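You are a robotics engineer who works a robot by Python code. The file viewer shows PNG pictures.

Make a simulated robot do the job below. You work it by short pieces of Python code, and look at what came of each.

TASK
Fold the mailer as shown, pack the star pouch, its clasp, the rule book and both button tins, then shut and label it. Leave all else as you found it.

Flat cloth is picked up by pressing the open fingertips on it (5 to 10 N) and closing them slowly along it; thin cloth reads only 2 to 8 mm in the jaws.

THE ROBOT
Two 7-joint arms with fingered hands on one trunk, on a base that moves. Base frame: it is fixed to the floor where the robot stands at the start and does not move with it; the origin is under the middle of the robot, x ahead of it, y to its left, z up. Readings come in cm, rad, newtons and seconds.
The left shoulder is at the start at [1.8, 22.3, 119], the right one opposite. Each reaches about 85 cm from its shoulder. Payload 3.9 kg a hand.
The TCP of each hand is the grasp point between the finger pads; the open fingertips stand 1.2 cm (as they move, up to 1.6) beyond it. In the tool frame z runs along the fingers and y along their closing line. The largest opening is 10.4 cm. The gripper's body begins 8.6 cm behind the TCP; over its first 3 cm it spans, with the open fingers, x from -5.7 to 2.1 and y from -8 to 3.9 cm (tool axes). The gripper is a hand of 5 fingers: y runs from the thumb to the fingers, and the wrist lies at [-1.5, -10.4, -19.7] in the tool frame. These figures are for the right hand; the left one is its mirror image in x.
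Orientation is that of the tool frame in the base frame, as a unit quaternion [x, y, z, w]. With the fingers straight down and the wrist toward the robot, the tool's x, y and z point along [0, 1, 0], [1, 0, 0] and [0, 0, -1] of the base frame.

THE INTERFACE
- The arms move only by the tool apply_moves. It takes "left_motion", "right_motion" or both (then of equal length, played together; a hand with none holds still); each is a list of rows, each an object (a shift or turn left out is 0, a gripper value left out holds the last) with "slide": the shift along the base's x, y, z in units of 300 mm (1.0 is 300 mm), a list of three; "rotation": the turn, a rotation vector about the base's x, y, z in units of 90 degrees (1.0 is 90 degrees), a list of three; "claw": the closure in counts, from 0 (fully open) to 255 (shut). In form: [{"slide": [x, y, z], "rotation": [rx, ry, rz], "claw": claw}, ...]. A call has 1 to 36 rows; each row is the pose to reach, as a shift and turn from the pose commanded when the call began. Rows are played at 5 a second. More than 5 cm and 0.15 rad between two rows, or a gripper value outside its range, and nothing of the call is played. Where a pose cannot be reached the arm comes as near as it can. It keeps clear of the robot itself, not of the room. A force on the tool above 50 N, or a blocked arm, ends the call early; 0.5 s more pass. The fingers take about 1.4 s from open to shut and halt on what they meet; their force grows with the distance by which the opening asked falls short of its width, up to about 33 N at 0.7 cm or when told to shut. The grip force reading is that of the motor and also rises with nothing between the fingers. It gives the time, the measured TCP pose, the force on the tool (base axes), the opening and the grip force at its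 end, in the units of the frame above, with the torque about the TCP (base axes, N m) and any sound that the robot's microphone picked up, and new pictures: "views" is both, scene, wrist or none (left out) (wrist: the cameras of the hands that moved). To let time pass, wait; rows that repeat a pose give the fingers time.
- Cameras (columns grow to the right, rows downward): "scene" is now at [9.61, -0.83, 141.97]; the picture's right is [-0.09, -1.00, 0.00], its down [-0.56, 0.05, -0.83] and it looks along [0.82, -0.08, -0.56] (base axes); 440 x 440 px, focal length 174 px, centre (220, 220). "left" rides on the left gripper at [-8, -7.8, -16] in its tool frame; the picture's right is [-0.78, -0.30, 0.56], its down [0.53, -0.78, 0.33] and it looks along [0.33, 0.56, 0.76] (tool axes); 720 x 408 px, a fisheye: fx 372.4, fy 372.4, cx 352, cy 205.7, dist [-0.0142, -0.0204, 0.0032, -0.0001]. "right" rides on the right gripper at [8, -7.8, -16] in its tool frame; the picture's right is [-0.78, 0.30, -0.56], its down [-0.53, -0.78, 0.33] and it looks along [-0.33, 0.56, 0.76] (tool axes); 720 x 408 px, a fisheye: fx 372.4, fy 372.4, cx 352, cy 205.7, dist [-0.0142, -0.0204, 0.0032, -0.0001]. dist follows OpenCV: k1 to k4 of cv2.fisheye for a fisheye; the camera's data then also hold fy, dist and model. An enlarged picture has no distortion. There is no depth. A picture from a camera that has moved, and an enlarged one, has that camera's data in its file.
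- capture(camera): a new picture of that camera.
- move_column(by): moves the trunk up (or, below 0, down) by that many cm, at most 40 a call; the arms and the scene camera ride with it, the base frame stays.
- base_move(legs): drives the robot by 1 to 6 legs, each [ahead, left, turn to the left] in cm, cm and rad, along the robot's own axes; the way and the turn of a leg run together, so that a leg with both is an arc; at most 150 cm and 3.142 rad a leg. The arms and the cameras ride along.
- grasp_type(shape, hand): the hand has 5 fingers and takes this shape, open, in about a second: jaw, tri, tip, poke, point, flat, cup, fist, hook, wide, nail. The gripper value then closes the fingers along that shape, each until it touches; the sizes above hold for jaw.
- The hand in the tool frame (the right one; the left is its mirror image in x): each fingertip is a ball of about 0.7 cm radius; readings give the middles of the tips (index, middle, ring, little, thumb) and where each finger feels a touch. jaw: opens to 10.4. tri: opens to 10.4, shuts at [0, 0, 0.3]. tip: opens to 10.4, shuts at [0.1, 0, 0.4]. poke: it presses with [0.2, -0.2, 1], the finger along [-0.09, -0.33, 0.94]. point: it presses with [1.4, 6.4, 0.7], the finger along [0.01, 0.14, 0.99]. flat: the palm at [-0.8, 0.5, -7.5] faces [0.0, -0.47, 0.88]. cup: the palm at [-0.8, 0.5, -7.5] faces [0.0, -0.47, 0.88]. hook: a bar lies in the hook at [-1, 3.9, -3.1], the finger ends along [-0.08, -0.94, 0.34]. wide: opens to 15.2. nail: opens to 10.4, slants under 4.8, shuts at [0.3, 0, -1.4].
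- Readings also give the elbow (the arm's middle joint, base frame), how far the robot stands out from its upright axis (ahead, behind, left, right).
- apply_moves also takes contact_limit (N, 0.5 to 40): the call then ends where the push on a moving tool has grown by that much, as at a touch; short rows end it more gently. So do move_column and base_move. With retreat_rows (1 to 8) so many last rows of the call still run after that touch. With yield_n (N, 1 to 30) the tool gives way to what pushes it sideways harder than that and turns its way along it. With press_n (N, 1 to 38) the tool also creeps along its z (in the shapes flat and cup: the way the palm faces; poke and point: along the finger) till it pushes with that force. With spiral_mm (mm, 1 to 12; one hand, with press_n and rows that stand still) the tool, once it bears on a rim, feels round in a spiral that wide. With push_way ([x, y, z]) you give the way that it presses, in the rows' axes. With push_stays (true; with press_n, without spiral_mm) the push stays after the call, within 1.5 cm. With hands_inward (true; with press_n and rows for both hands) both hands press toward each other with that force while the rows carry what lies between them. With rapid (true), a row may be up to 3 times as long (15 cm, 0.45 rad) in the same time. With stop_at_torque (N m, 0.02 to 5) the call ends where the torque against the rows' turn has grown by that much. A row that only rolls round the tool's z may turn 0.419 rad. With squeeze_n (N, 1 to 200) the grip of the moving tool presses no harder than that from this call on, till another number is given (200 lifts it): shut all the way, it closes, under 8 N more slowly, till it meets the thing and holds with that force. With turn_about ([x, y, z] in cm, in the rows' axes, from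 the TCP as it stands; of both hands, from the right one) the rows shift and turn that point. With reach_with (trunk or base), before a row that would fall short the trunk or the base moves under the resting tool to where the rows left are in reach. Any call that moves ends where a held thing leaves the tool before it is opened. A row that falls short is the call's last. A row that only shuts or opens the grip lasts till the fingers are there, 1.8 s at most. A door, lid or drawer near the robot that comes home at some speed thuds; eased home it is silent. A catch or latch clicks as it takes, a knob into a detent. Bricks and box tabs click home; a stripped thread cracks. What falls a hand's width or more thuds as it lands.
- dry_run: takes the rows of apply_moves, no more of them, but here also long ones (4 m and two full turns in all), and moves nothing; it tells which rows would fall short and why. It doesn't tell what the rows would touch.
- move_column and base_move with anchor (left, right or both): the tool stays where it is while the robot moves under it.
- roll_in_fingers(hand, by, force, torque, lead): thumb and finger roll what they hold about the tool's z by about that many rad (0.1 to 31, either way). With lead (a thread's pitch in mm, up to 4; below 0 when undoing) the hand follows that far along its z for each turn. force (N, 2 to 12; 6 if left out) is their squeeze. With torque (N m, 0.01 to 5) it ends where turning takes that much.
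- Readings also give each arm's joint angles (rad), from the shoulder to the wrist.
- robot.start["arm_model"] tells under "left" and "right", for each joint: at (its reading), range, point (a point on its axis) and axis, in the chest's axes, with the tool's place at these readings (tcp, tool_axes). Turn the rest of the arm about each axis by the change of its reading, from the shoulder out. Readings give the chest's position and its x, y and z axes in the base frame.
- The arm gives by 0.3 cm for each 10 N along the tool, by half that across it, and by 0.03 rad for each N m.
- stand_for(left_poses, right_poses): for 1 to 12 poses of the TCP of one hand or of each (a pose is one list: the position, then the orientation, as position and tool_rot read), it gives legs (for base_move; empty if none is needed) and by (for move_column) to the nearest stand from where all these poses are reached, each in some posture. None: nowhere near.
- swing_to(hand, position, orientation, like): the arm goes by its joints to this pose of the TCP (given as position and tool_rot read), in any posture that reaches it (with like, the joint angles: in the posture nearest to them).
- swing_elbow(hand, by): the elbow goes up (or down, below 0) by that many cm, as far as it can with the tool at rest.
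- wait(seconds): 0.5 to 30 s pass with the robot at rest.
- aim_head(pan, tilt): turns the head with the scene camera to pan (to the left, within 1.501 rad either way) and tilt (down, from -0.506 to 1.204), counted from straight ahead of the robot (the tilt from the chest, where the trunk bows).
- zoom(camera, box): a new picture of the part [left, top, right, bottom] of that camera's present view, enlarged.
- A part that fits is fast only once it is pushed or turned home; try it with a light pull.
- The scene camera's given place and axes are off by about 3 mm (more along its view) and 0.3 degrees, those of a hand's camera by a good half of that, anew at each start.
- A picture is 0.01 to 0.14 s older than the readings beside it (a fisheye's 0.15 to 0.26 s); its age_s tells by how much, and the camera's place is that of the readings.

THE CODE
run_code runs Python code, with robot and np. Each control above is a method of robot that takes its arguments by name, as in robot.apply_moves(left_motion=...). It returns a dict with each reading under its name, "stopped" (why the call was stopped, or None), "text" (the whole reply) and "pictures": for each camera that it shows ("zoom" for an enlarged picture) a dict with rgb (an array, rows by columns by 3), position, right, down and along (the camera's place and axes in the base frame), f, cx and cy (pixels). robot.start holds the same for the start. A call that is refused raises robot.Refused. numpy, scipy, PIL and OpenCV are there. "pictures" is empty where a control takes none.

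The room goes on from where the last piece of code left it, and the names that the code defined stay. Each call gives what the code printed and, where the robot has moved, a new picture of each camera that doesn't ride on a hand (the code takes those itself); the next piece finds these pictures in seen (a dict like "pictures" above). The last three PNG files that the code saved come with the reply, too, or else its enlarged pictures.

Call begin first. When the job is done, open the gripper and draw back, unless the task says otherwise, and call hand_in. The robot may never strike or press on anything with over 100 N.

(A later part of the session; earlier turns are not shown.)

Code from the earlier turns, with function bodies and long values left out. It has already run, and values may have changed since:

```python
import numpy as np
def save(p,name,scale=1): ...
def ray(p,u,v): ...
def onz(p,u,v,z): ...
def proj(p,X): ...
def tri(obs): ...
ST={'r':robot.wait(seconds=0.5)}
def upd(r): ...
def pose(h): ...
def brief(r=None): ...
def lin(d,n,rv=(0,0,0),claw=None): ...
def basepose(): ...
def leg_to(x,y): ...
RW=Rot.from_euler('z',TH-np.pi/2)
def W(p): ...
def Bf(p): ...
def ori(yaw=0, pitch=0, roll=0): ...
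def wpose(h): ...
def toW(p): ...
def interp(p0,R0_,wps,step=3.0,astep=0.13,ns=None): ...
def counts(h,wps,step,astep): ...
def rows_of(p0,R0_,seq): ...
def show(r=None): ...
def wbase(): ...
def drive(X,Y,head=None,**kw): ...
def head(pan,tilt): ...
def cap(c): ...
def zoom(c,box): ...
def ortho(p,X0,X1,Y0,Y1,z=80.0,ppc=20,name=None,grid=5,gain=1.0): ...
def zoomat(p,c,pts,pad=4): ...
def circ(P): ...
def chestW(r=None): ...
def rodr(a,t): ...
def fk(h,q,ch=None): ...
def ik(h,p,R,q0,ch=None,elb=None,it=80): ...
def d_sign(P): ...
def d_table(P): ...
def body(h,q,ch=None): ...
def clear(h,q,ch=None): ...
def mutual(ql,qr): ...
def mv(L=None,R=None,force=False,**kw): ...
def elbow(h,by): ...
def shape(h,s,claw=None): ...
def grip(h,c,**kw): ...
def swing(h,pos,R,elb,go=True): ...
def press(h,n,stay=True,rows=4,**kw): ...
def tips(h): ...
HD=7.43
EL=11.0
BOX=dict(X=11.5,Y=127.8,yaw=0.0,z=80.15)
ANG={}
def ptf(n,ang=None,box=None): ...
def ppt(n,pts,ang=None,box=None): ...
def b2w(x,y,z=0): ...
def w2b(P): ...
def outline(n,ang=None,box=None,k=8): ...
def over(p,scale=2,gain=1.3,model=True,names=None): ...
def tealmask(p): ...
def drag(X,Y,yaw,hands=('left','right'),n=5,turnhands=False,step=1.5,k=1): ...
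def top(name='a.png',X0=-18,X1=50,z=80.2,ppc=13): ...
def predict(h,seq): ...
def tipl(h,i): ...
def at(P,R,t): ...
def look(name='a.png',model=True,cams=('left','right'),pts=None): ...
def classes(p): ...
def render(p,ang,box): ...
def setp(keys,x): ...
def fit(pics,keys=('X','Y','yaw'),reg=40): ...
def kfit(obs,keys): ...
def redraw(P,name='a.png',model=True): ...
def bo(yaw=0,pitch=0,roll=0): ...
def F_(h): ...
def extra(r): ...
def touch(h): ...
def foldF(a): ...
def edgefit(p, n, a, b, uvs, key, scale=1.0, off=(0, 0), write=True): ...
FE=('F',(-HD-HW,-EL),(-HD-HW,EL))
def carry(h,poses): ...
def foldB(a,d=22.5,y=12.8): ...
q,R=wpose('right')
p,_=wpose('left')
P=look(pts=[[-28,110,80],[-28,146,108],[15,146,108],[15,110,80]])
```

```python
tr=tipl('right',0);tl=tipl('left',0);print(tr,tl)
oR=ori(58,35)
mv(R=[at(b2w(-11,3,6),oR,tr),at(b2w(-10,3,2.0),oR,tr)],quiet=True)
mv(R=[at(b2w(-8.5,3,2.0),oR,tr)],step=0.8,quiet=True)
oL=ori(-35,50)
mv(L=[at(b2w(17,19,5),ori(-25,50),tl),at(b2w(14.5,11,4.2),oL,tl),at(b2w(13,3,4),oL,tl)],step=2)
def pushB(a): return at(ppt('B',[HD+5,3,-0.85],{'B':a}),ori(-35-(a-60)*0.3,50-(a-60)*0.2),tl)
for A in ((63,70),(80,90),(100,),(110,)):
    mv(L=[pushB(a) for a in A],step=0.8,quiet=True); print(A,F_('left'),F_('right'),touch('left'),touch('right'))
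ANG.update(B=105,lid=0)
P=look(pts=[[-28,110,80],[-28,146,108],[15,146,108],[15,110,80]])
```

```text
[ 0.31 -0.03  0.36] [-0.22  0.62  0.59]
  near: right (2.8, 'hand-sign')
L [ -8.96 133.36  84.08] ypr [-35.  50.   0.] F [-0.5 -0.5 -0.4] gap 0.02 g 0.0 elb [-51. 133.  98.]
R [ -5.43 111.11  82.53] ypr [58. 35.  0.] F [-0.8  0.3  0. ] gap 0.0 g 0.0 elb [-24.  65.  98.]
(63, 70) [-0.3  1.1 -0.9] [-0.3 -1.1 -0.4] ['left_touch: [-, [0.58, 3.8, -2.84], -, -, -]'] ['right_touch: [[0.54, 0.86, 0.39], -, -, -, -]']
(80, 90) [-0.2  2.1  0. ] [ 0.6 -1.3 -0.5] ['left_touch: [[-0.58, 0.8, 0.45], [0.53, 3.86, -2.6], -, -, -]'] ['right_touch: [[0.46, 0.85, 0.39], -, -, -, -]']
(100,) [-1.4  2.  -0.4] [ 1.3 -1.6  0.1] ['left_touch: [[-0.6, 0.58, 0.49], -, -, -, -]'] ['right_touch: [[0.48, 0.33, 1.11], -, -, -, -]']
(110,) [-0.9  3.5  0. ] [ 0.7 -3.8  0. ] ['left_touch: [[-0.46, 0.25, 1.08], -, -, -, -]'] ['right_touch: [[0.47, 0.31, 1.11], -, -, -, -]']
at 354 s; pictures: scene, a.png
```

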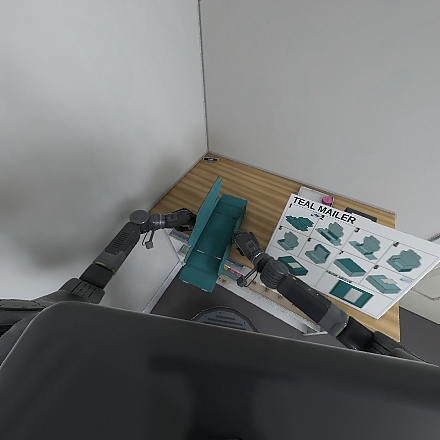

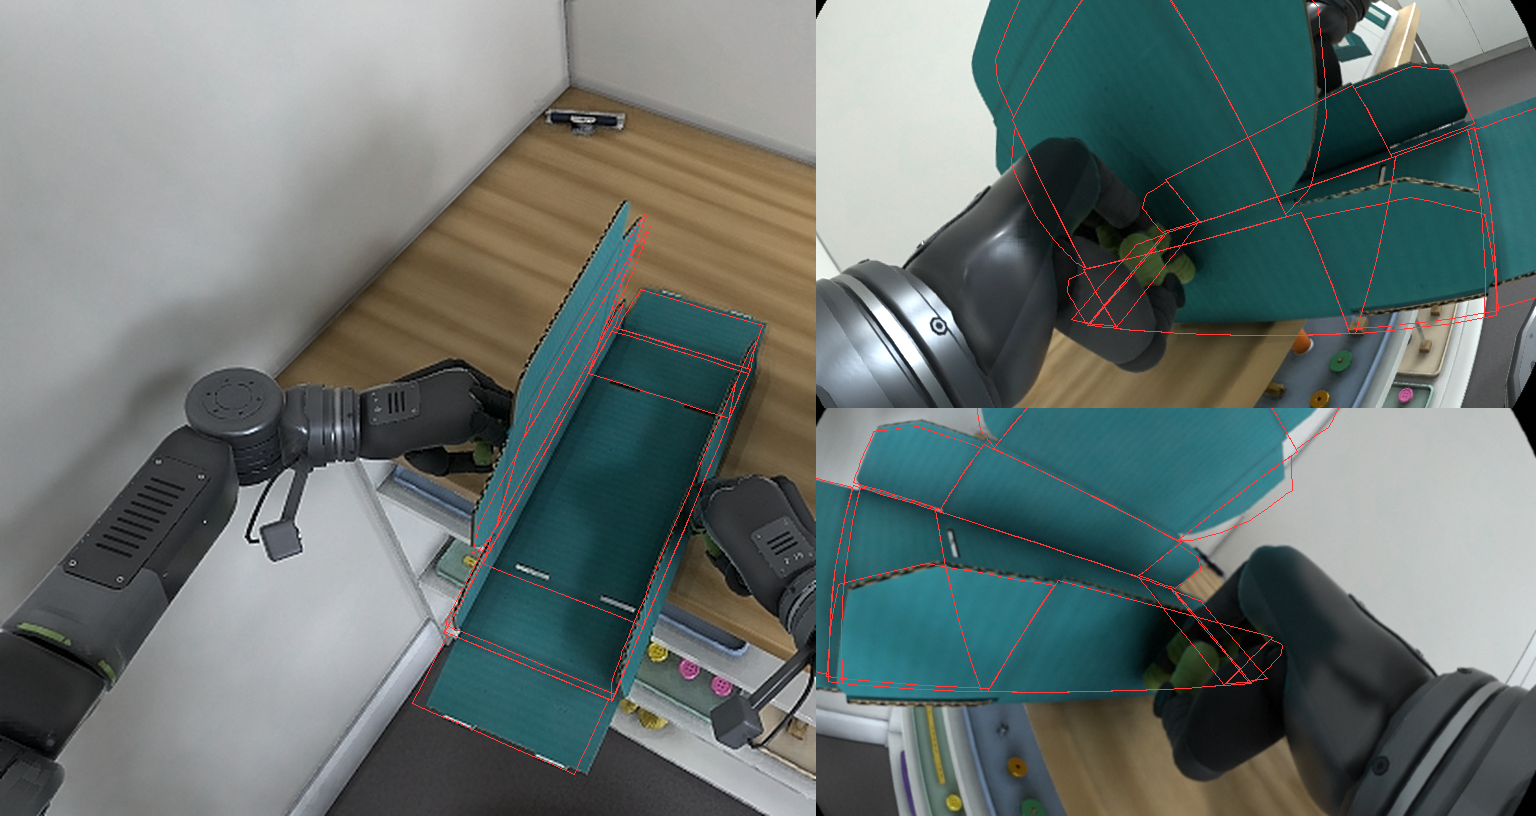

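```python
fit(P.values(),('X','Y','yaw','B','F'))
def pushB(a): return at(ppt('B',[HD+5,3,-0.85],{'B':a}),ori(-50-(a-110)*0.2,40-(a-110)*0.4),tl)
for A in ((110,),(118,),(126,)):
    mv(L=[pushB(a) for a in A],step=0.6,quiet=True); print(A,F_('left'),F_('right'),touch('left'),touch('right'))
ANG.update(B=122)
P=look(pts=[[-28,100,80],[-28,136,108],[15,136,108],[15,100,80]])
fit(P.values(),('X','Y','yaw','B','F'));redraw(P)
```

```text
fit {'X': -3.6, 'Y': 119.6, 'yaw': 98.3, 'B': 99.4, 'F': 90.9} 7384
(110,) [-0.8  3.6  2.2] [ 0.2 -2.9  1.4] ['left_touch: [[-0.62, -0.47, 0.97], -, -, -, -]'] ['right_touch: [[0.48, 0.37, 1.08], -, -, -, -]']
(118,) [0.  3.  1.6] [ 1.  -2.7 -0.1] ['left_touch: [[-0.69, -0.66, 0.71], -, -, -, -]'] ['right_touch: [[0.49, 0.46, 1.09], -, -, -, -]']
(126,) [-0.8  3.3  2.6] [ 1.1 -3.9  0.8] ['left_touch: [[-0.73, -0.68, 0.76], -, -, -, -]'] ['right_touch: [[0.55, 0.39, 1.11], -, -, -, -]']
fit {'X': -4.0, 'Y': 119.5, 'yaw': 100.0, 'B': 115.2, 'F': 97.2} 7631
at 356 s; pictures: scene, a.png
```

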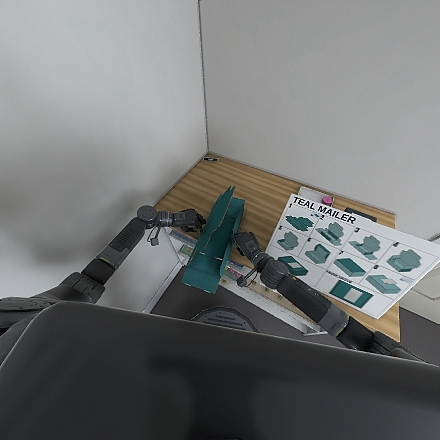

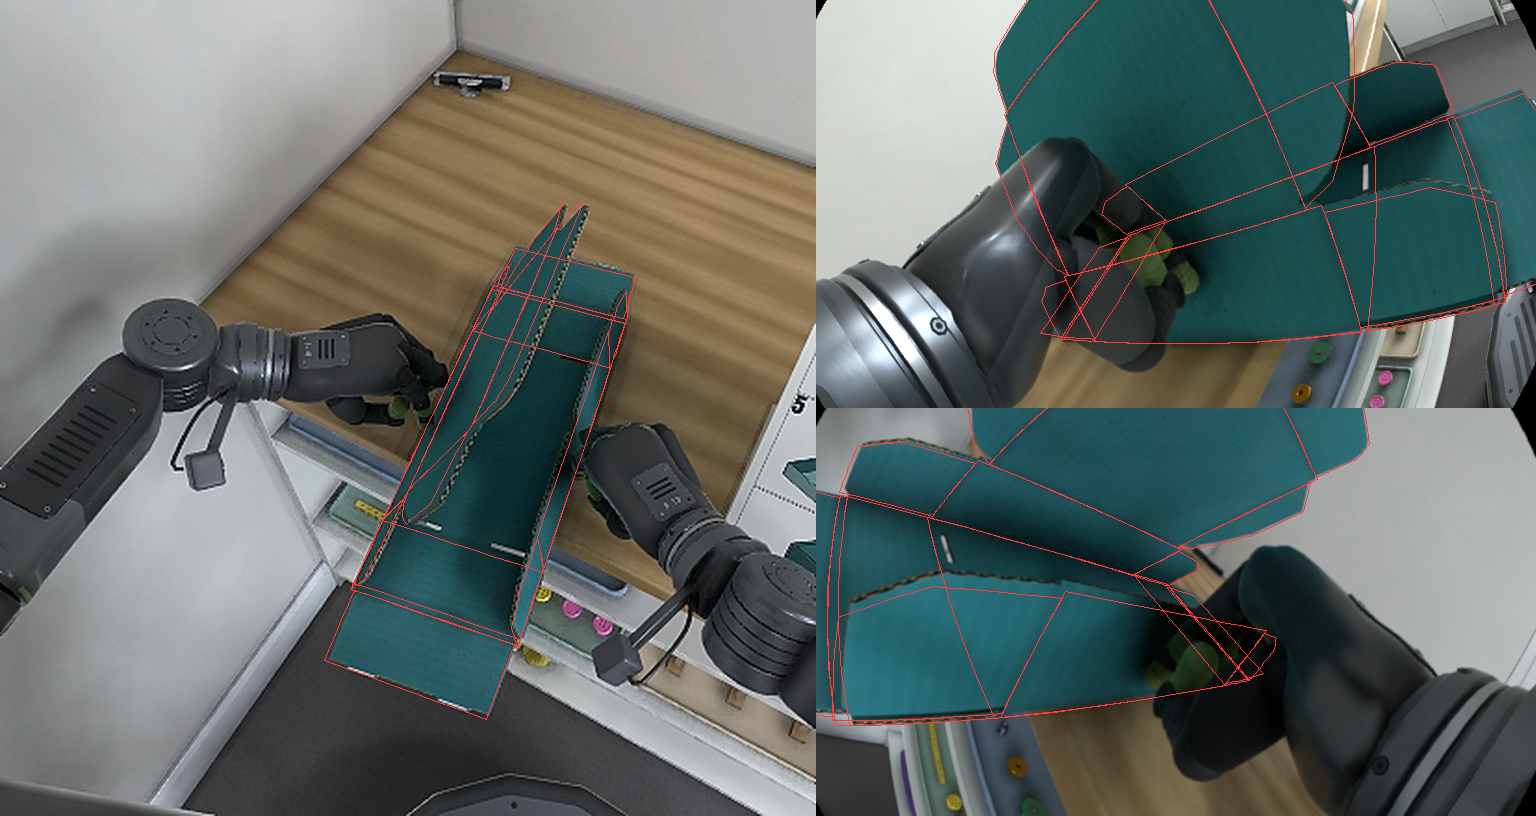

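```python
tl=tipl('left',0);print(tl)
def pushB(a): return at(ppt('B',[HD+5,2.5,-0.85],{'B':a}),ori(-54,33),tl)
for A in ((121,),(127,),(133,)):
    mv(L=[pushB(a) for a in A],step=0.6,quiet=True); print(A,F_('left'),F_('right'),touch('left'),touch('right'))
ANG.update(B=130)
P=look(pts=[[-28,100,80],[-28,136,108],[15,136,108],[15,100,80]])
fit(P.values(),('X','Y','yaw','B','lid'));redraw(P)
```

```text
[-0.33 -0.8  -0.05]
(121,) [-1.6  3.8 -0.4] [ 0.8 -4.2 -0.7] ['left_touch: [[-0.7, -0.91, 0.74], -, -, -, -]'] ['right_touch: [[0.46, 0.41, 1.07], -, -, -, -]']
(127,) [-2.   4.9  1.2] [ 0.1 -3.5  0.3] ['left_touch: [[-0.72, -0.85, 0.6], -, -, -, -]'] ['right_touch: [[0.53, 0.36, 1.09], -, -, -, -]']
(133,) [-2.2  5.   3.2] [ 1.9 -4.4 -0.5] ['left_touch: [[-0.75, -0.82, 0.68], -, -, -, -]'] ['right_touch: [[0.51, 0.38, 1.02], -, -, -, -]']
fit {'X': -3.7, 'Y': 119.3, 'yaw': 98.7, 'B': 134.7, 'lid': 1.3} 5432
at 359 s; pictures: scene, a.png
```

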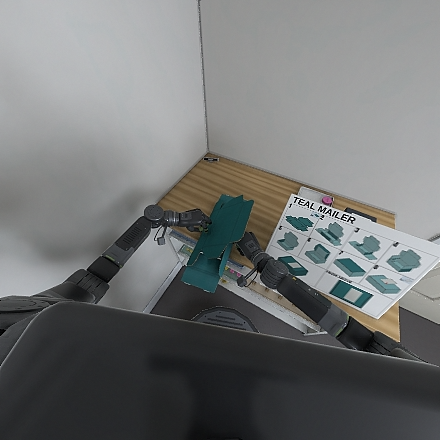

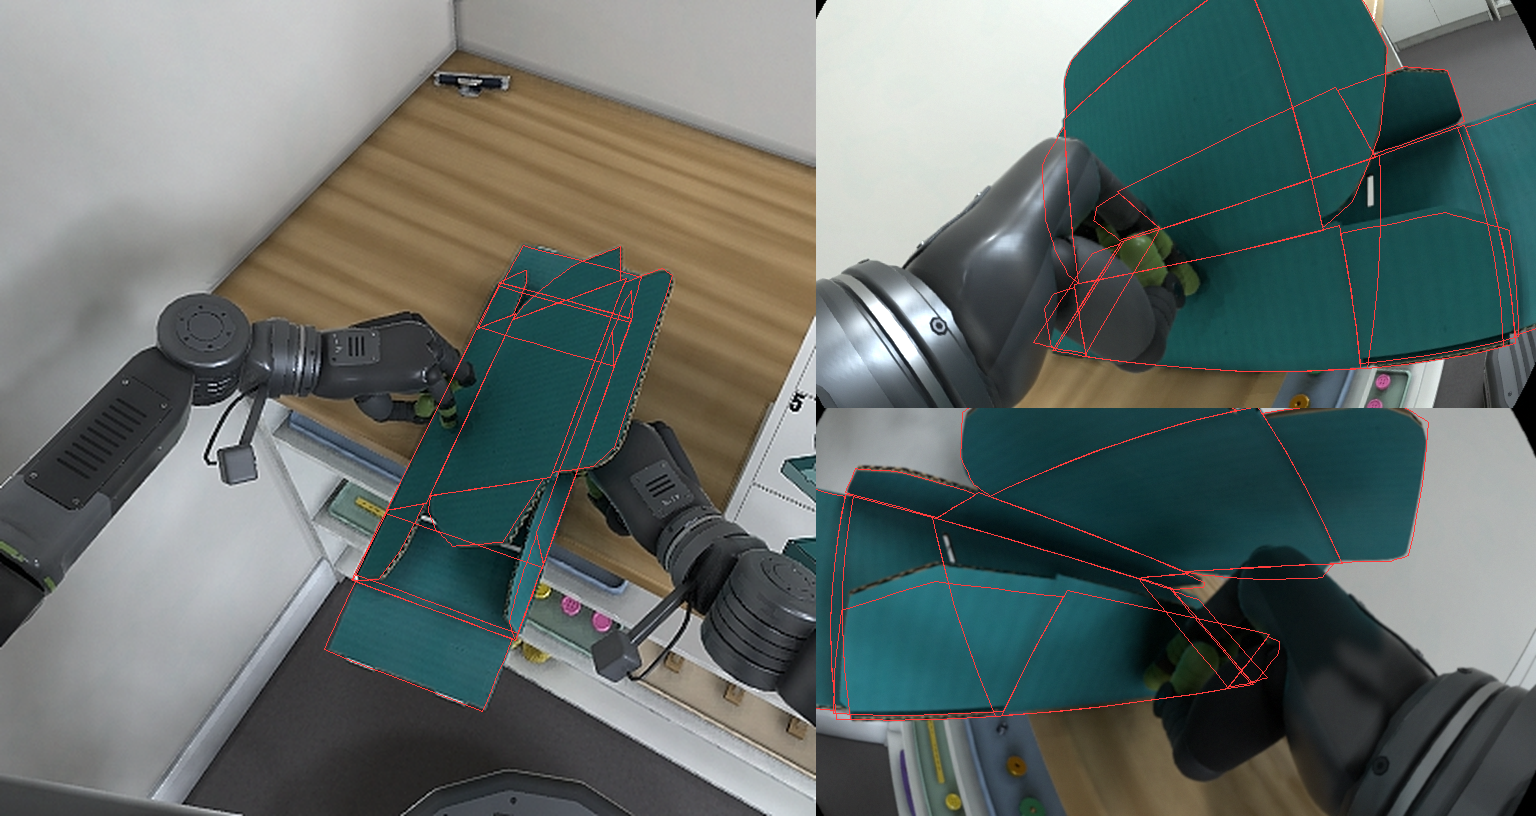

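```python
tl=np.array([-0.22,0.1,0.31])
def pushB(a): return at(ppt('B',[HD+5,2.5,-0.85],{'B':a}),ori(-54+(133-a)*0.3,33+(133-a)*0.3),tl)
mv(L=[pushB(a) for a in (125,110,95,80)]+[at(b2w(12,6,5),ori(-30,50),tl)],step=1.2,quiet=True)
mv(R=[at(b2w(-11,3,2.5),oR,tr),at(b2w(-12,3,10),oR,tr)],quiet=True)
ANG.update(B=90,F=90,lid=0)
P=look(pts=[[-28,100,80],[-28,136,108],[15,136,108],[15,100,80]])
fit(P.values(),('X','Y','yaw','B','F'));redraw(P)
```

```text
pred right (1.4, 'hand-sign') err 0.0 elb [-20.  59. 103.] [ 0.31  0.73 -1.03  2.03 -0.28 -0.48  0.98]
fit {'X': -3.6, 'Y': 120.4, 'yaw': 99.1, 'B': 97.7, 'F': 80.8} 2467
at 364 s; pictures: scene, a.png
```

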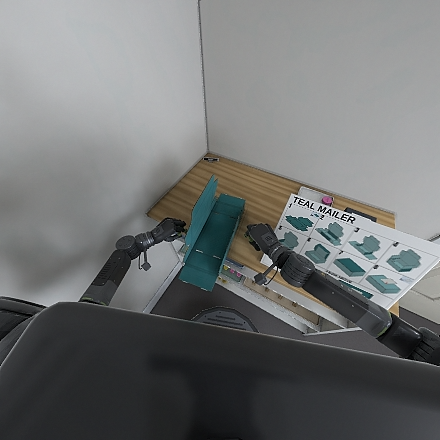

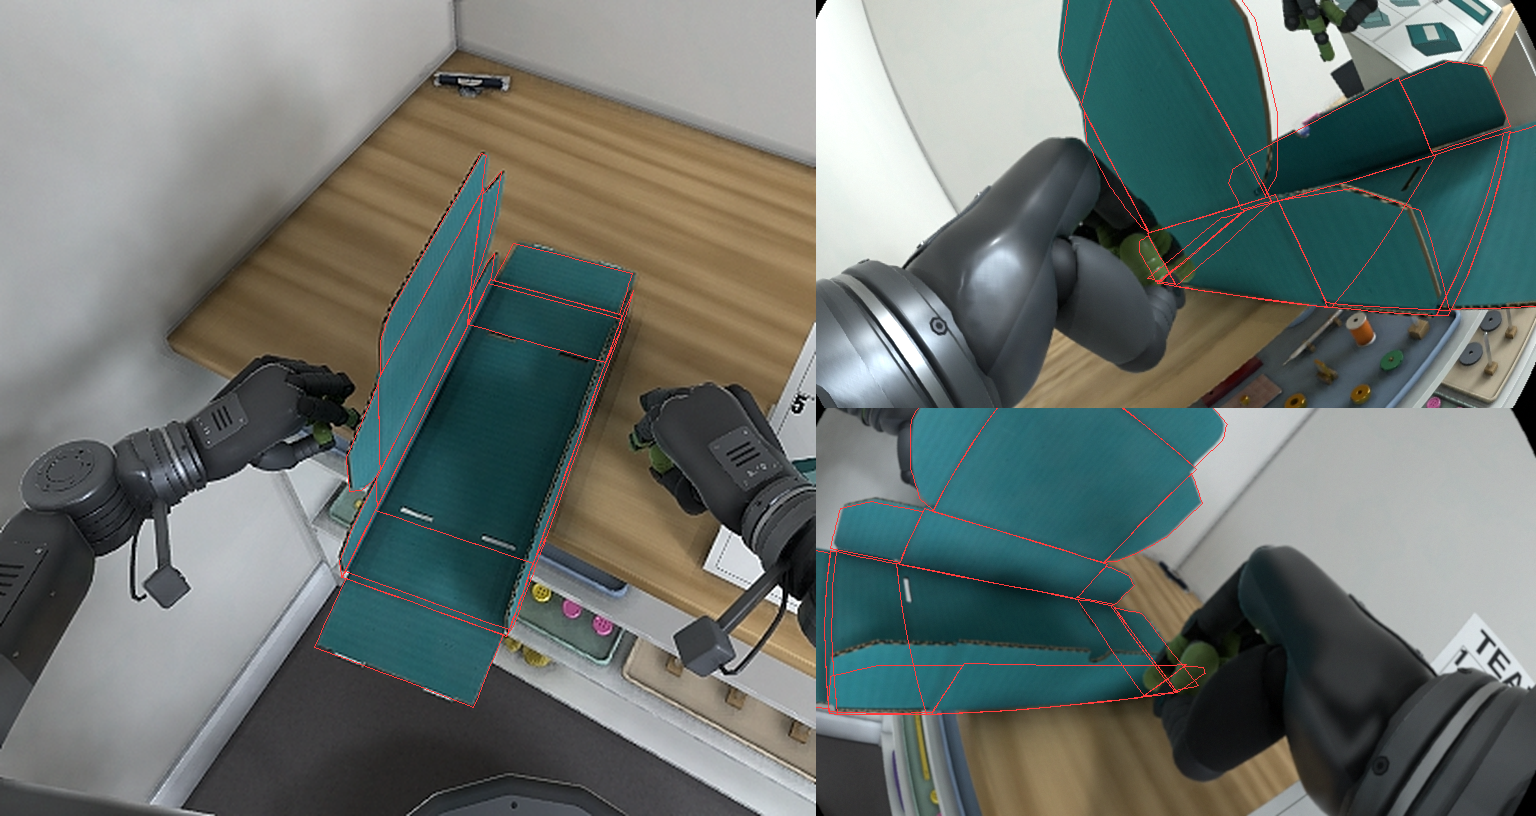

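```python
edgefit(P['right'],*FE,[(900,642),(1000,646),(1075,648)],'F',off=(816,408))
mv(L=[at(b2w(14,22,7),ori(-10,48),tl)],quiet=True)
shape('left','point')
b=b2w(-0.5,-5);oR=ori(62,10)
mv(R=[(b2w(-9,0,12),ori(55,20)),([b[0],b[1],91],oR)],quiet=True)
mv(R=[([b[0],b[1],81.9],oR)],quiet=True)
press('right',16,rows=5)
ANG['F']=90
P=look(pts=[[-28,100,80],[-28,136,108],[15,136,108],[15,100,80]])
```

```text
F 92.8 [ 0.17 -0.01 -0.17]
L [-27.82 131.03  87.3 ] ypr [-10.  48.  -0.] F [ 0.7 -0.6 -0.1] gap 0.02 g 0.1 elb [-73. 120. 103.]
R [  1.65 121.    81.25] ypr [62. 11. -0.] F [ 2.2 -2.2 15.6] gap 0.0 g 0.2 elb [-11.  80. 106.]
at 373 s; pictures: scene, a.png
```

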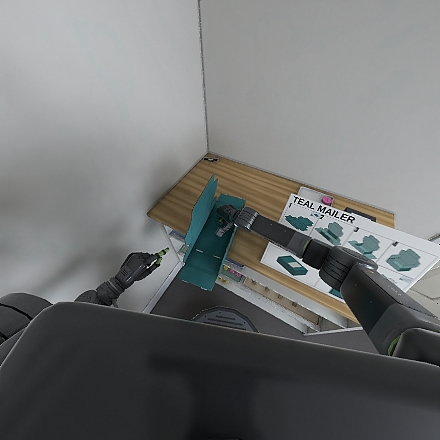

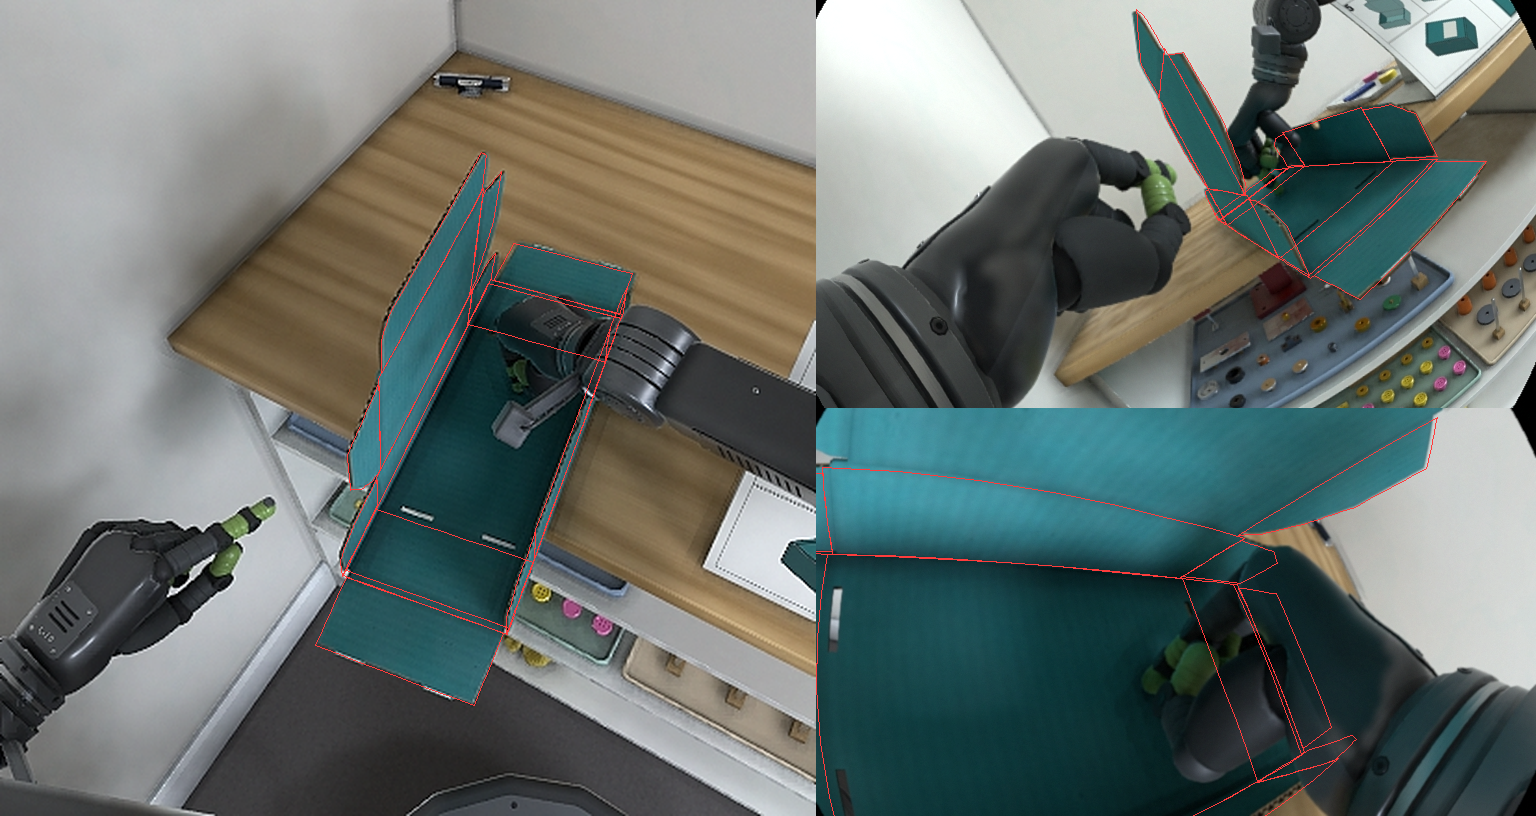

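```python
ANG['F']=91
q,R=wpose('right')
mv(R=[(q+[0,0,10],None),(b2w(-HD,3.5,12),bo(0,0))],quiet=True)
shape('right','tri',150)
def pinch_front(y=3.5,yaw=0):
    g=b2w(-HD,y,3.9)
    mv(R=[(g+[0,0,7],bo(yaw,0))],quiet=True); mv(R=[(g,bo(yaw,0))],step=1.5,contact_limit=5,quiet=True)
    grip('right',255,squeeze_n=10)
pinch_front()
mv(R=carry('right',[(-3,128,95),(5,129,90)]),step=1.5,astep=0.06)
grip('right',160)
q,R=wpose('right')
mv(R=[(q+[0,0,8],None),(q+[-3,0,10],ori(60,10))],quiet=True)
grip('right',0);shape('right','poke')
BOX.update(X=5,Y=129,yaw=90)
mv(L=[([-18,138,95],ori(-10,25))],quiet=True)
shape('left','poke')
def boxpts(): return [b2w(x,y,z) for x in(-12,12) for y in(-24,24) for z in(0,14)]
P=look(pts=boxpts())
fit(P.values(),('X','Y','yaw','B'));redraw(P)
```

```text
right gap 4.13 g 0.1
right gap 0.01 g 10.0
L [-27.67 131.01  87.31] ypr [-10.  48.  -0.] F [-0.1  0.3  0.3] gap 0.02 g 0.0 elb [-72. 120. 103.]
R [  1.62 121.47  83.96] ypr [90. -0.  0.] F [-0.3 -0.6  1.4] gap 0.01 g 10.2 elb [ -8.  84. 111.]
  near: right (2.7, 'fore-sign')
right gap 3.87 g 0.0
right gap 9.65 g 0.0
pred left (1.3, 'upper-lwall') err 0.0 elb [-61. 149. 124.] [-0.09  1.51 -0.56  2.1   2.6   0.12 -1.39]
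  near: left (1.1, 'upper-lwall')
fit {'X': 4.3, 'Y': 128.9, 'yaw': 96.0, 'B': 95.7} 2557
at 402 s; pictures: scene, a.png
```

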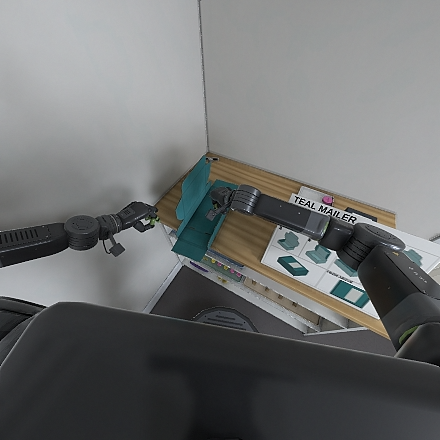

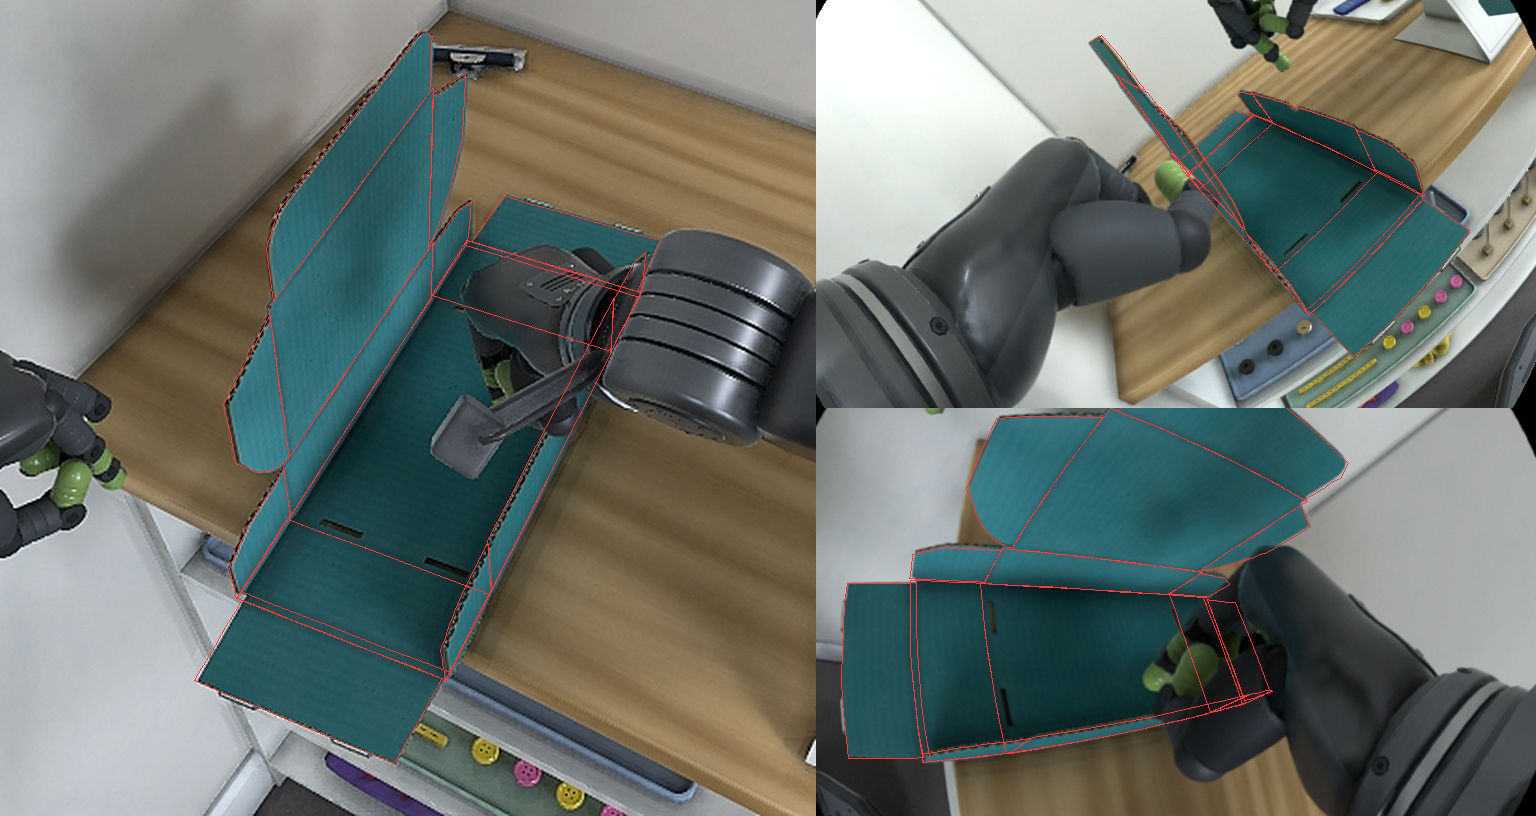

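```python
elbow('left',-24)
b=b2w(-1,-2.5);oR=ori(62,12)
mv(R=[([b[0],b[1],90],oR),([b[0],b[1],81.9],oR)],dry=True)
```

```text
L [-18.01 137.81  95.07] ypr [-10.  25.   0.] F [-0.1 -0.3 -0.1] gap 0.02 g 0.1 elb [-61. 149. 124.]
R [ -1.47 121.68  93.79] ypr [60. 10. -0.] F [0.7 0.7 0.5] gap 0.01 g 0.0 elb [ -7.  79. 111.]
  > left hand out of reach, approached as far as the arm can: row 1
(1.2, 'upper-lwall') [-0.201, 1.503, -0.442, 2.121, 2.719, 0.127, -1.515]
pred right (5.4, 'fore-sign') err 0.0 elb [-11.  90. 110.] [ 1.01 -0.08 -1.47  0.69  0.91 -0.38  0.23]
mutual (17.6, 'Lhand-Rcam')
every row is in reach
right fingertips at the last pose, as now bent (base frame): [[122.8, 37.5, 81.8], [121.2, 36.6, 86.6], [120.5, 35.1, 87.3], [120.1, 33.9, 88.0], [121.6, 38.1, 86.0]]
at 403 s; pictures: scene
```

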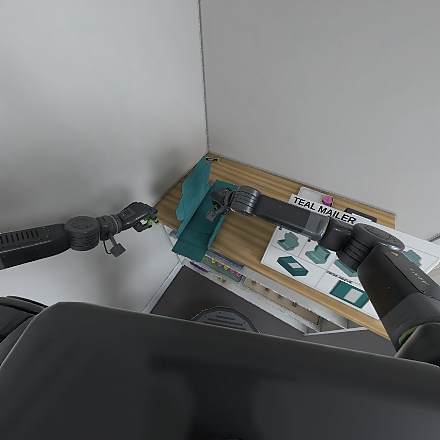

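```python
def swing(h,pos,R,elb,go=True,seed=None):
    q0=np.array(ST['r'][h+'_joint angles']); q,e,a,P=ik(h,np.array(pos,float),R,q0 if seed is None else seed,elb=elb,it=120)
    path=[q0+(q-q0)*t for t in np.linspace(0,1,15)]
    w=min(clear(h,x) for x in path); o='left' if h=='right' else 'right'; qo=ST['r'][o+'_joint angles']
    m=min(mutual(*( (x,qo) if h=='left' else (qo,x))) for x in path)
    T=np.array([fk(h,x)[0] for x in path])
    print('swing',np.round(q,2),'err',round(e,1),round(a),'elb',np.round(P[3]),w,m,'tcp range',np.round(T.min(0)),np.round(T.max(0)))
    if go and w[0]>1.0 and e<0.5:
        r=upd(robot.swing_to(hand=h,position=[float(v) for v in Bf(pos)],orientation=[float(v) for v in (RW*R).as_quat()],like=[float(v) for v in q])); show(r); print(r[h+'_joint angles'])
NOM=[0.1,0.5,0,2.0,0.8,-1.2,-0.1]
swing('left',[-19,130,97],ori(-20,20),[-55,130,95],go=False,seed=NOM)
swing('left',[-19,126,97],ori(-30,10),[-50,135,97],go=False,seed=NOM)
```

```text
swing [-0.18  0.33  0.32  2.29  1.05 -1.35 -0.59] err 0.0 0 elb [-58. 127.  97.] (1.2, 'upper-lwall') (5.6, 'Lhand-Rcam') tcp range [-19. 123.  95.] [-16. 138. 103.]
swing [-0.05  0.47  0.09  2.31  1.   -1.48 -0.45] err 0.0 0 elb [-55. 132.  98.] (1.2, 'upper-lwall') (3.2, 'Lhand-Rcam') tcp range [-19. 120.  95.] [-17. 138. 102.]
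at 403 s; pictures: none, as the robot has not moved
```

```python
mv(R=[([b[0],b[1],90],oR),([b[0],b[1],81.9],oR)],quiet=True)
press('right',16,rows=5)
swing('left',[-19,130,97],ori(-20,20),[-55,130,95],seed=NOM)
```

```text
near: left (1.2, 'upper-lwall')
L [-18.03 137.72  95.11] ypr [-10.  25.   0.] F [ 0.9 -0.2  0.2] gap 0.02 g 0.1 elb [-61. 149. 124.]
R [  7.07 127.89  81.19] ypr [62. 13. -0.] F [ 2.2 -3.9 15.5] gap 0.01 g 0.0 elb [-11.  89. 109.]
swing [-0.18  0.33  0.32  2.28  1.05 -1.35 -0.59] err 0.0 0 elb [-58. 127.  97.] (1.3, 'upper-lwall') (13.6, 'Lhand-Rcam') tcp range [-19. 123.  95.] [-16. 138. 103.]
L [-18.93 130.02  96.97] ypr [-20.  20.  -0.] F [0.4 0.2 0.7] gap 0.02 g 0.0 elb [-61. 133. 100.]
R [  7.19 127.91  81.25] ypr [62. 13. -0.] F [ 4.5 -0.9 16.6] gap 0.01 g 0.0 elb [-11.  90. 110.]
[-0.255, 0.567, 0.222, 2.292, 1.101, -1.121, -0.456]
at 410 s; pictures: scene
```

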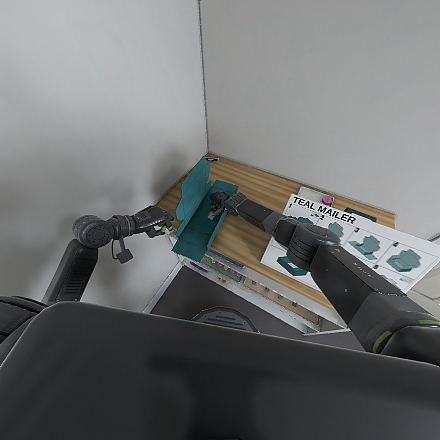

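```python
shape('left','point')
tl=np.array([-1.38,6.15,0.08]);print(tipl('left',0))
oL=ori(-15,42)
def earF(a,r=4.6,h=4.4): return at(ppt('eFL',[-HD-h,EL+r,-0.85],{**ANG,'eFL':a}),oL,tl)
mv(L=[at(b2w(-3,22,13),oL,tl),at(b2w(-9.5,22,9),oL,tl),at(b2w(-9.5,20,4.4),oL,tl),at(b2w(-9.3,15.6,4.4),oL,tl)],step=2)
for A in ((0,15,30),(45,60),(75,90)):
    mv(L=[earF(a) for a in A],step=1,quiet=True); print(A,F_('left'),F_('right'),touch('left'))
ANG['eFL']=90
P=look(pts=boxpts())
```

```text
[-1.41  6.3   0.12]
L [-14.44 120.67  80.73] ypr [-15.  42.   0.] F [-0.2 -0.   0.1] gap 0.02 g 0.1 elb [-63. 121.  96.]
R [  6.73 127.98  81.18] ypr [62. 13. -0.] F [-2.7 -3.8 17.1] gap 0.01 g 0.0 elb [-11.  90. 110.]
(0, 15, 30) [ 0.4 -1.1  0.5] [-2.7 -4.1 16.3] ['left_touch: [[-0.78, 6.52, -0.61], -, -, -, -]']
(45, 60) [-0.9 -0.5 -0.4] [-2.5 -2.3 15. ] ['left_touch: [[-0.98, 6.91, 0.62], -, -, -, -]']
(75, 90) [-0.3 -0.2  0.1] [ 2.1  2.1 14.8] ['left_touch: [[-1.0, 6.92, 0.46], -, -, -, -]']
at 422 s; pictures: scene, a.png
```

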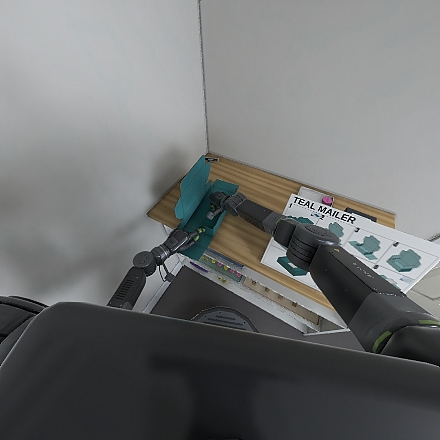

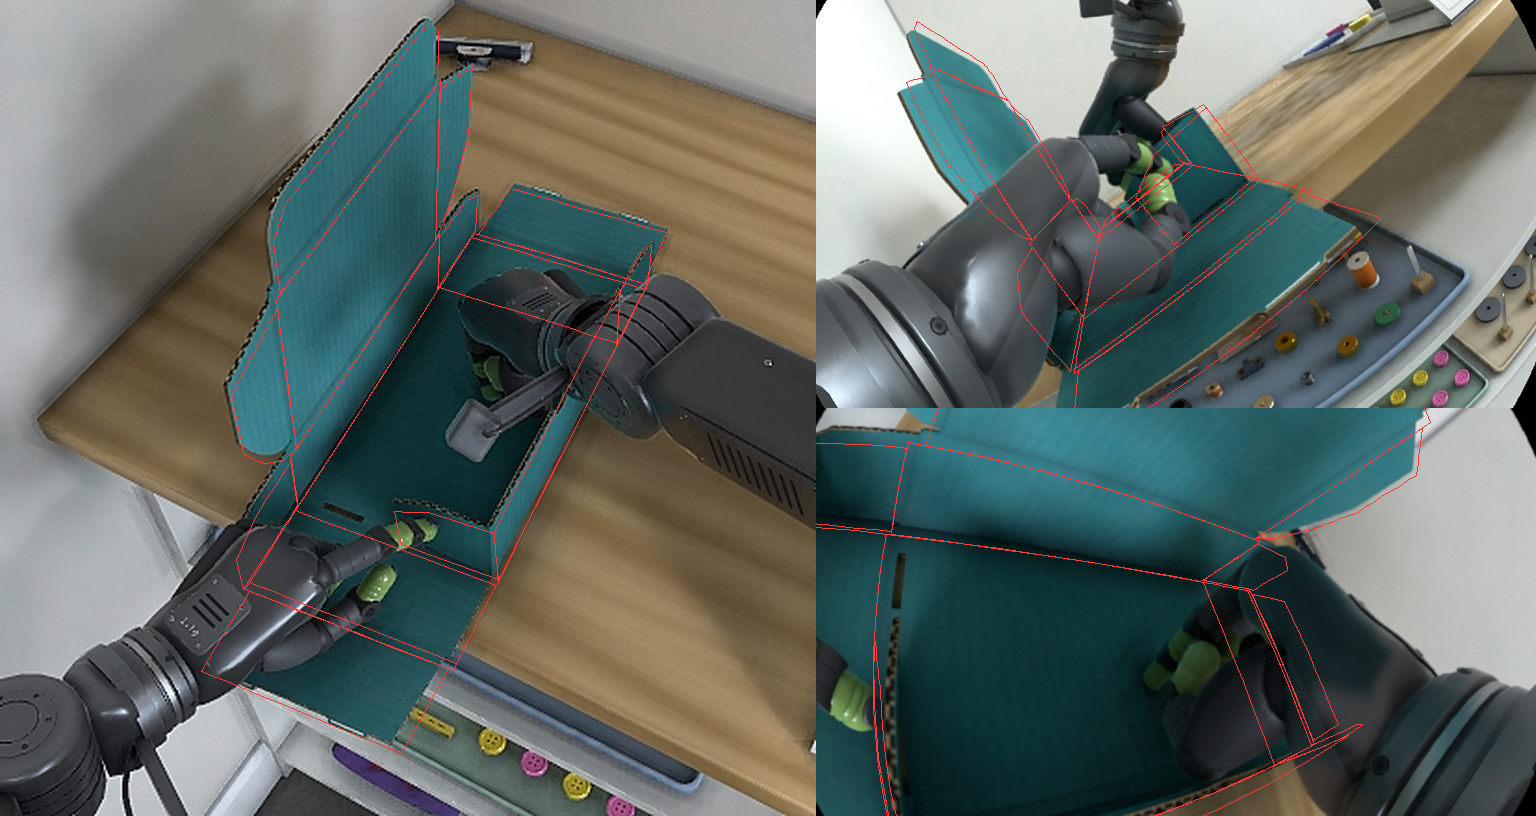

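```python
for A in ((100,110),(120,130)):
    mv(L=[earF(a) for a in A],step=1,quiet=True); print(A,F_('left'),F_('right'),touch('left'))
ANG['eFL']=130
P=look('a.png',pts=boxpts())
mv(L=[earF(110),earF(90),earF(70),at(b2w(-2,21,8),oL,tl)],step=1.5,quiet=True)
ANG['eFL']=90
P=look('b.png',pts=boxpts())
```

```text
(100, 110) [-0.6 -0.2  0. ] [ 4.5  4.7 14.9] ['left_touch: [[-1.8, 6.92, 0.54], -, -, -, -]']
(120, 130) [-0.9  0.4  0.2] [ 2.6  4.  16. ] ['left_touch: [[-1.75, 6.73, 0.55], -, -, -, -]']
at 427 s; pictures: scene, a.png, b.png
```

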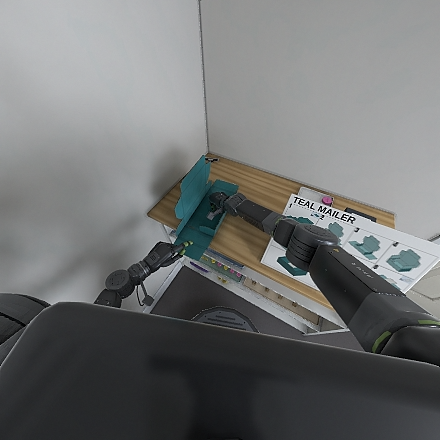

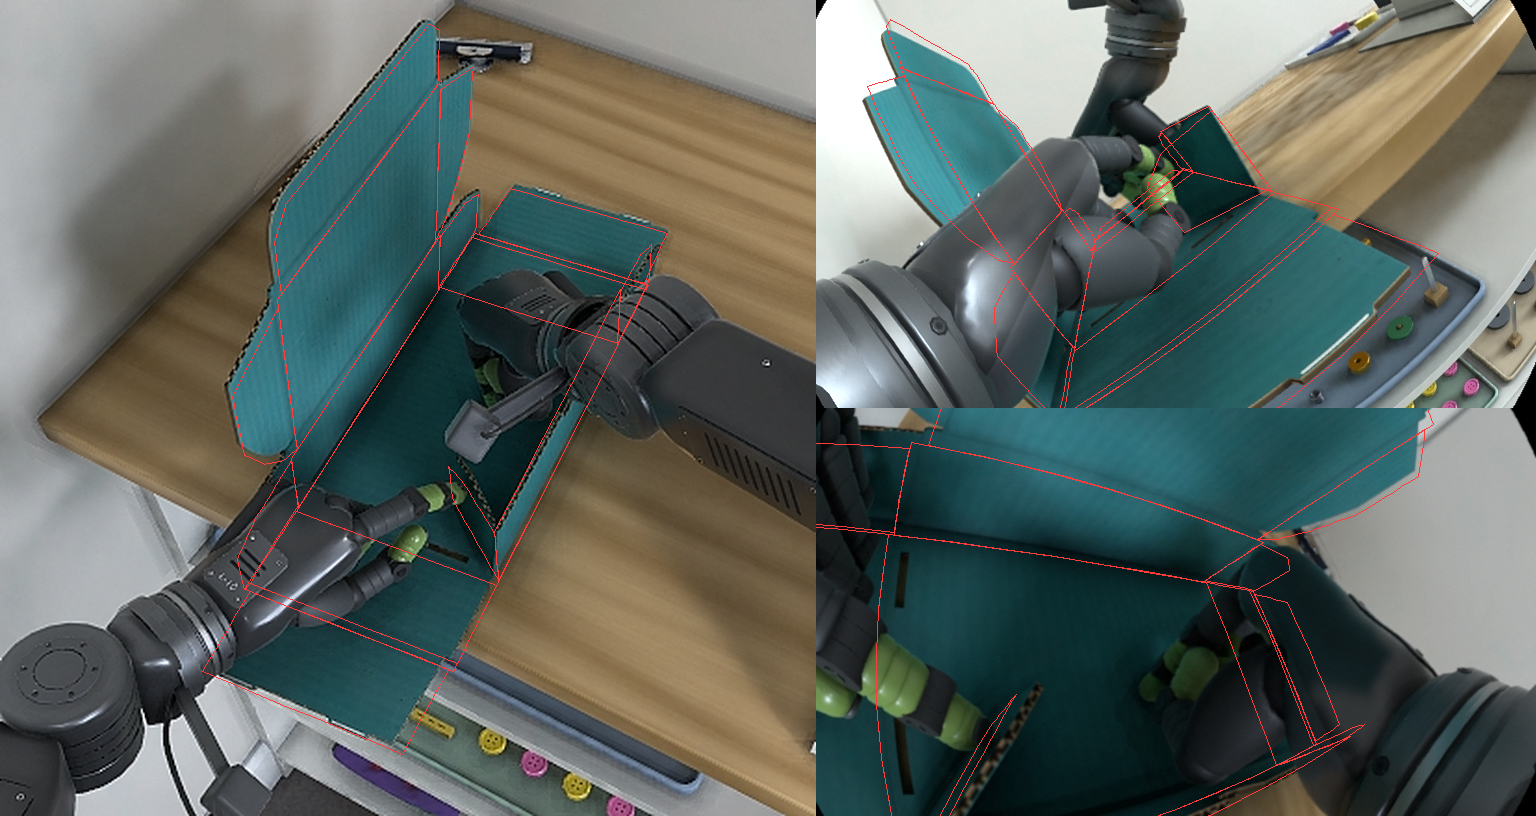

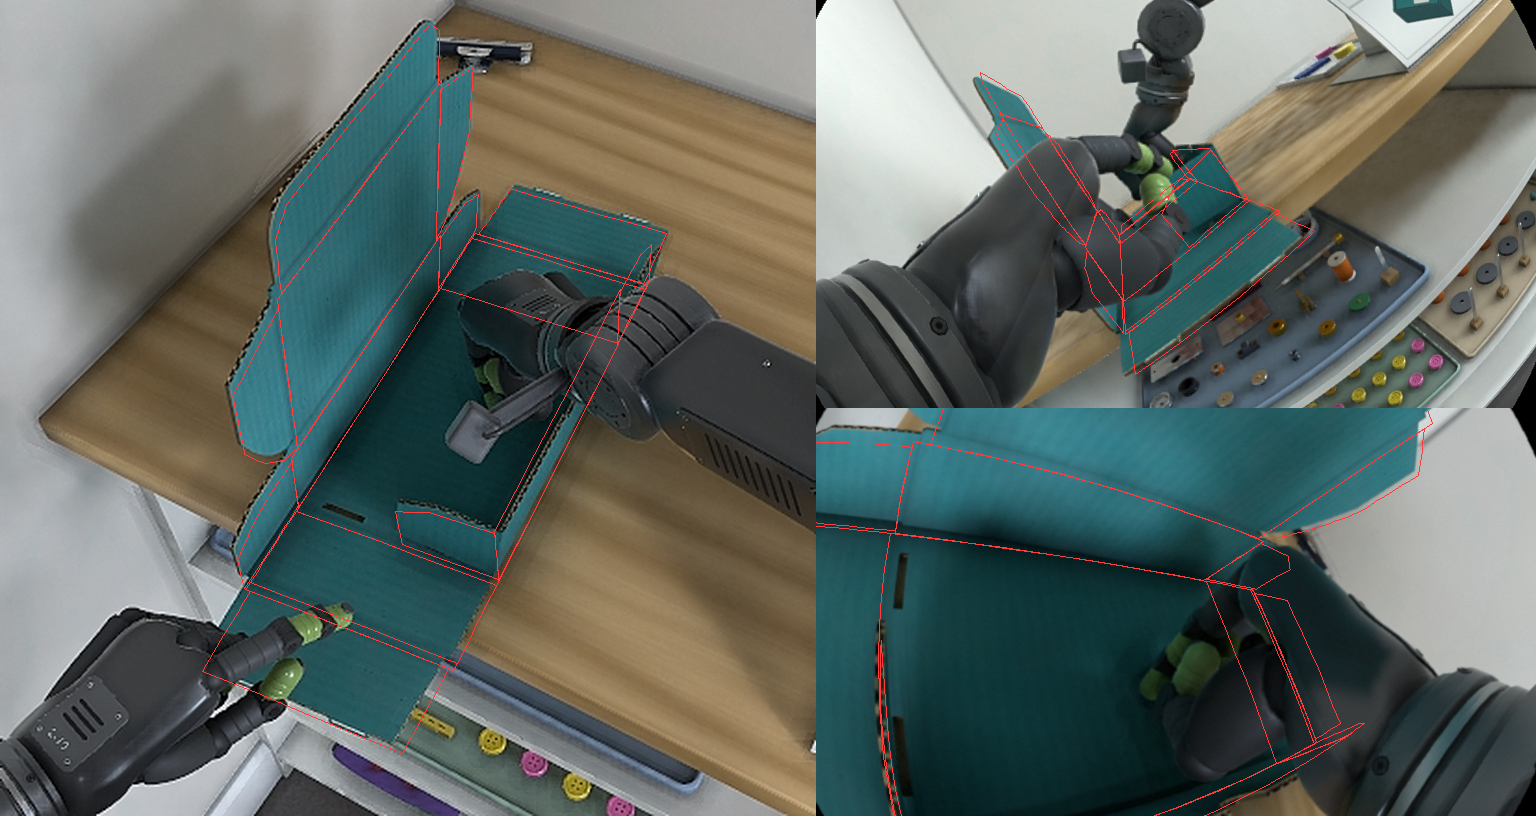

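```python
ANG['B']=94
def earB(a,r=4.6,h=4.3): return at(ppt('eBL',[HD+h,EL+r,-0.85],{**ANG,'B':92.5,'eBL':a}),ori(-5+23*min(a,100)/100,42),tl)
o0=ori(-5,42)
mv(L=[at(b2w(9.3,22,8),o0,tl),at(b2w(9.3,20.5,4.4),o0,tl),at(b2w(9.0,15.6,4.4),o0,tl)],step=2,quiet=True)
for A in ((0,15,30),(45,60),(75,90),(100,110),(120,130)):
    mv(L=[earB(a) for a in A],step=1,quiet=True); print(A,F_('left'),F_('right'),touch('left'))
ANG['eBL']=130
P=look('a.png',pts=boxpts())
mv(L=[earB(110),earB(90),earB(70),at(b2w(2,21,8),ori(5,42),tl)],step=1.5)
ANG['eBL']=90
P=look('b.png',pts=boxpts())
```

```text
(0, 15, 30) [-3.1  2.7  1. ] [ 2.4  2.5 16.3] ['left_touch: [[-1.66, 6.49, 0.63], -, -, -, -]']
(45, 60) [-3.5  6.9  1.8] [ 0.9 -7.2 16.8] ['left_touch: [[-1.77, 6.75, 0.3], -, -, -, -]']
(75, 90) [-11.8   4.9   8.2] [ 5.5 -6.9 17.6] ['left_touch: [[-1.87, 6.47, 0.59], -, -, -, [-2.12, 1.66, -2.31]]']
(100, 110) [-19.1   1.   17. ] [ 8.8 -3.5 14. ] ['left_touch: [[-2.02, 6.79, 0.34], -, -, -, [-2.24, 1.19, -2.26]]']
(120, 130) [-17.3  -0.3  14.1] [ 6.   3.  13.4] ['left_touch: [[-1.89, 6.2, 0.62], -, -, -, [-2.42, 0.53, -2.22]]']
L [-20.87 129.83  82.89] ypr [ 5. 41.  1.] F [ 0.4 -0.1 -0.1] gap 9.6 g 0.1 elb [-69. 120. 100.]
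R [  6.76 127.88  81.23] ypr [62. 13. -0.] F [-3.6 -5.9 15.6] gap 0.01 g 0.0 elb [-11.  90. 109.]
at 440 s; pictures: scene, a.png, b.png
```

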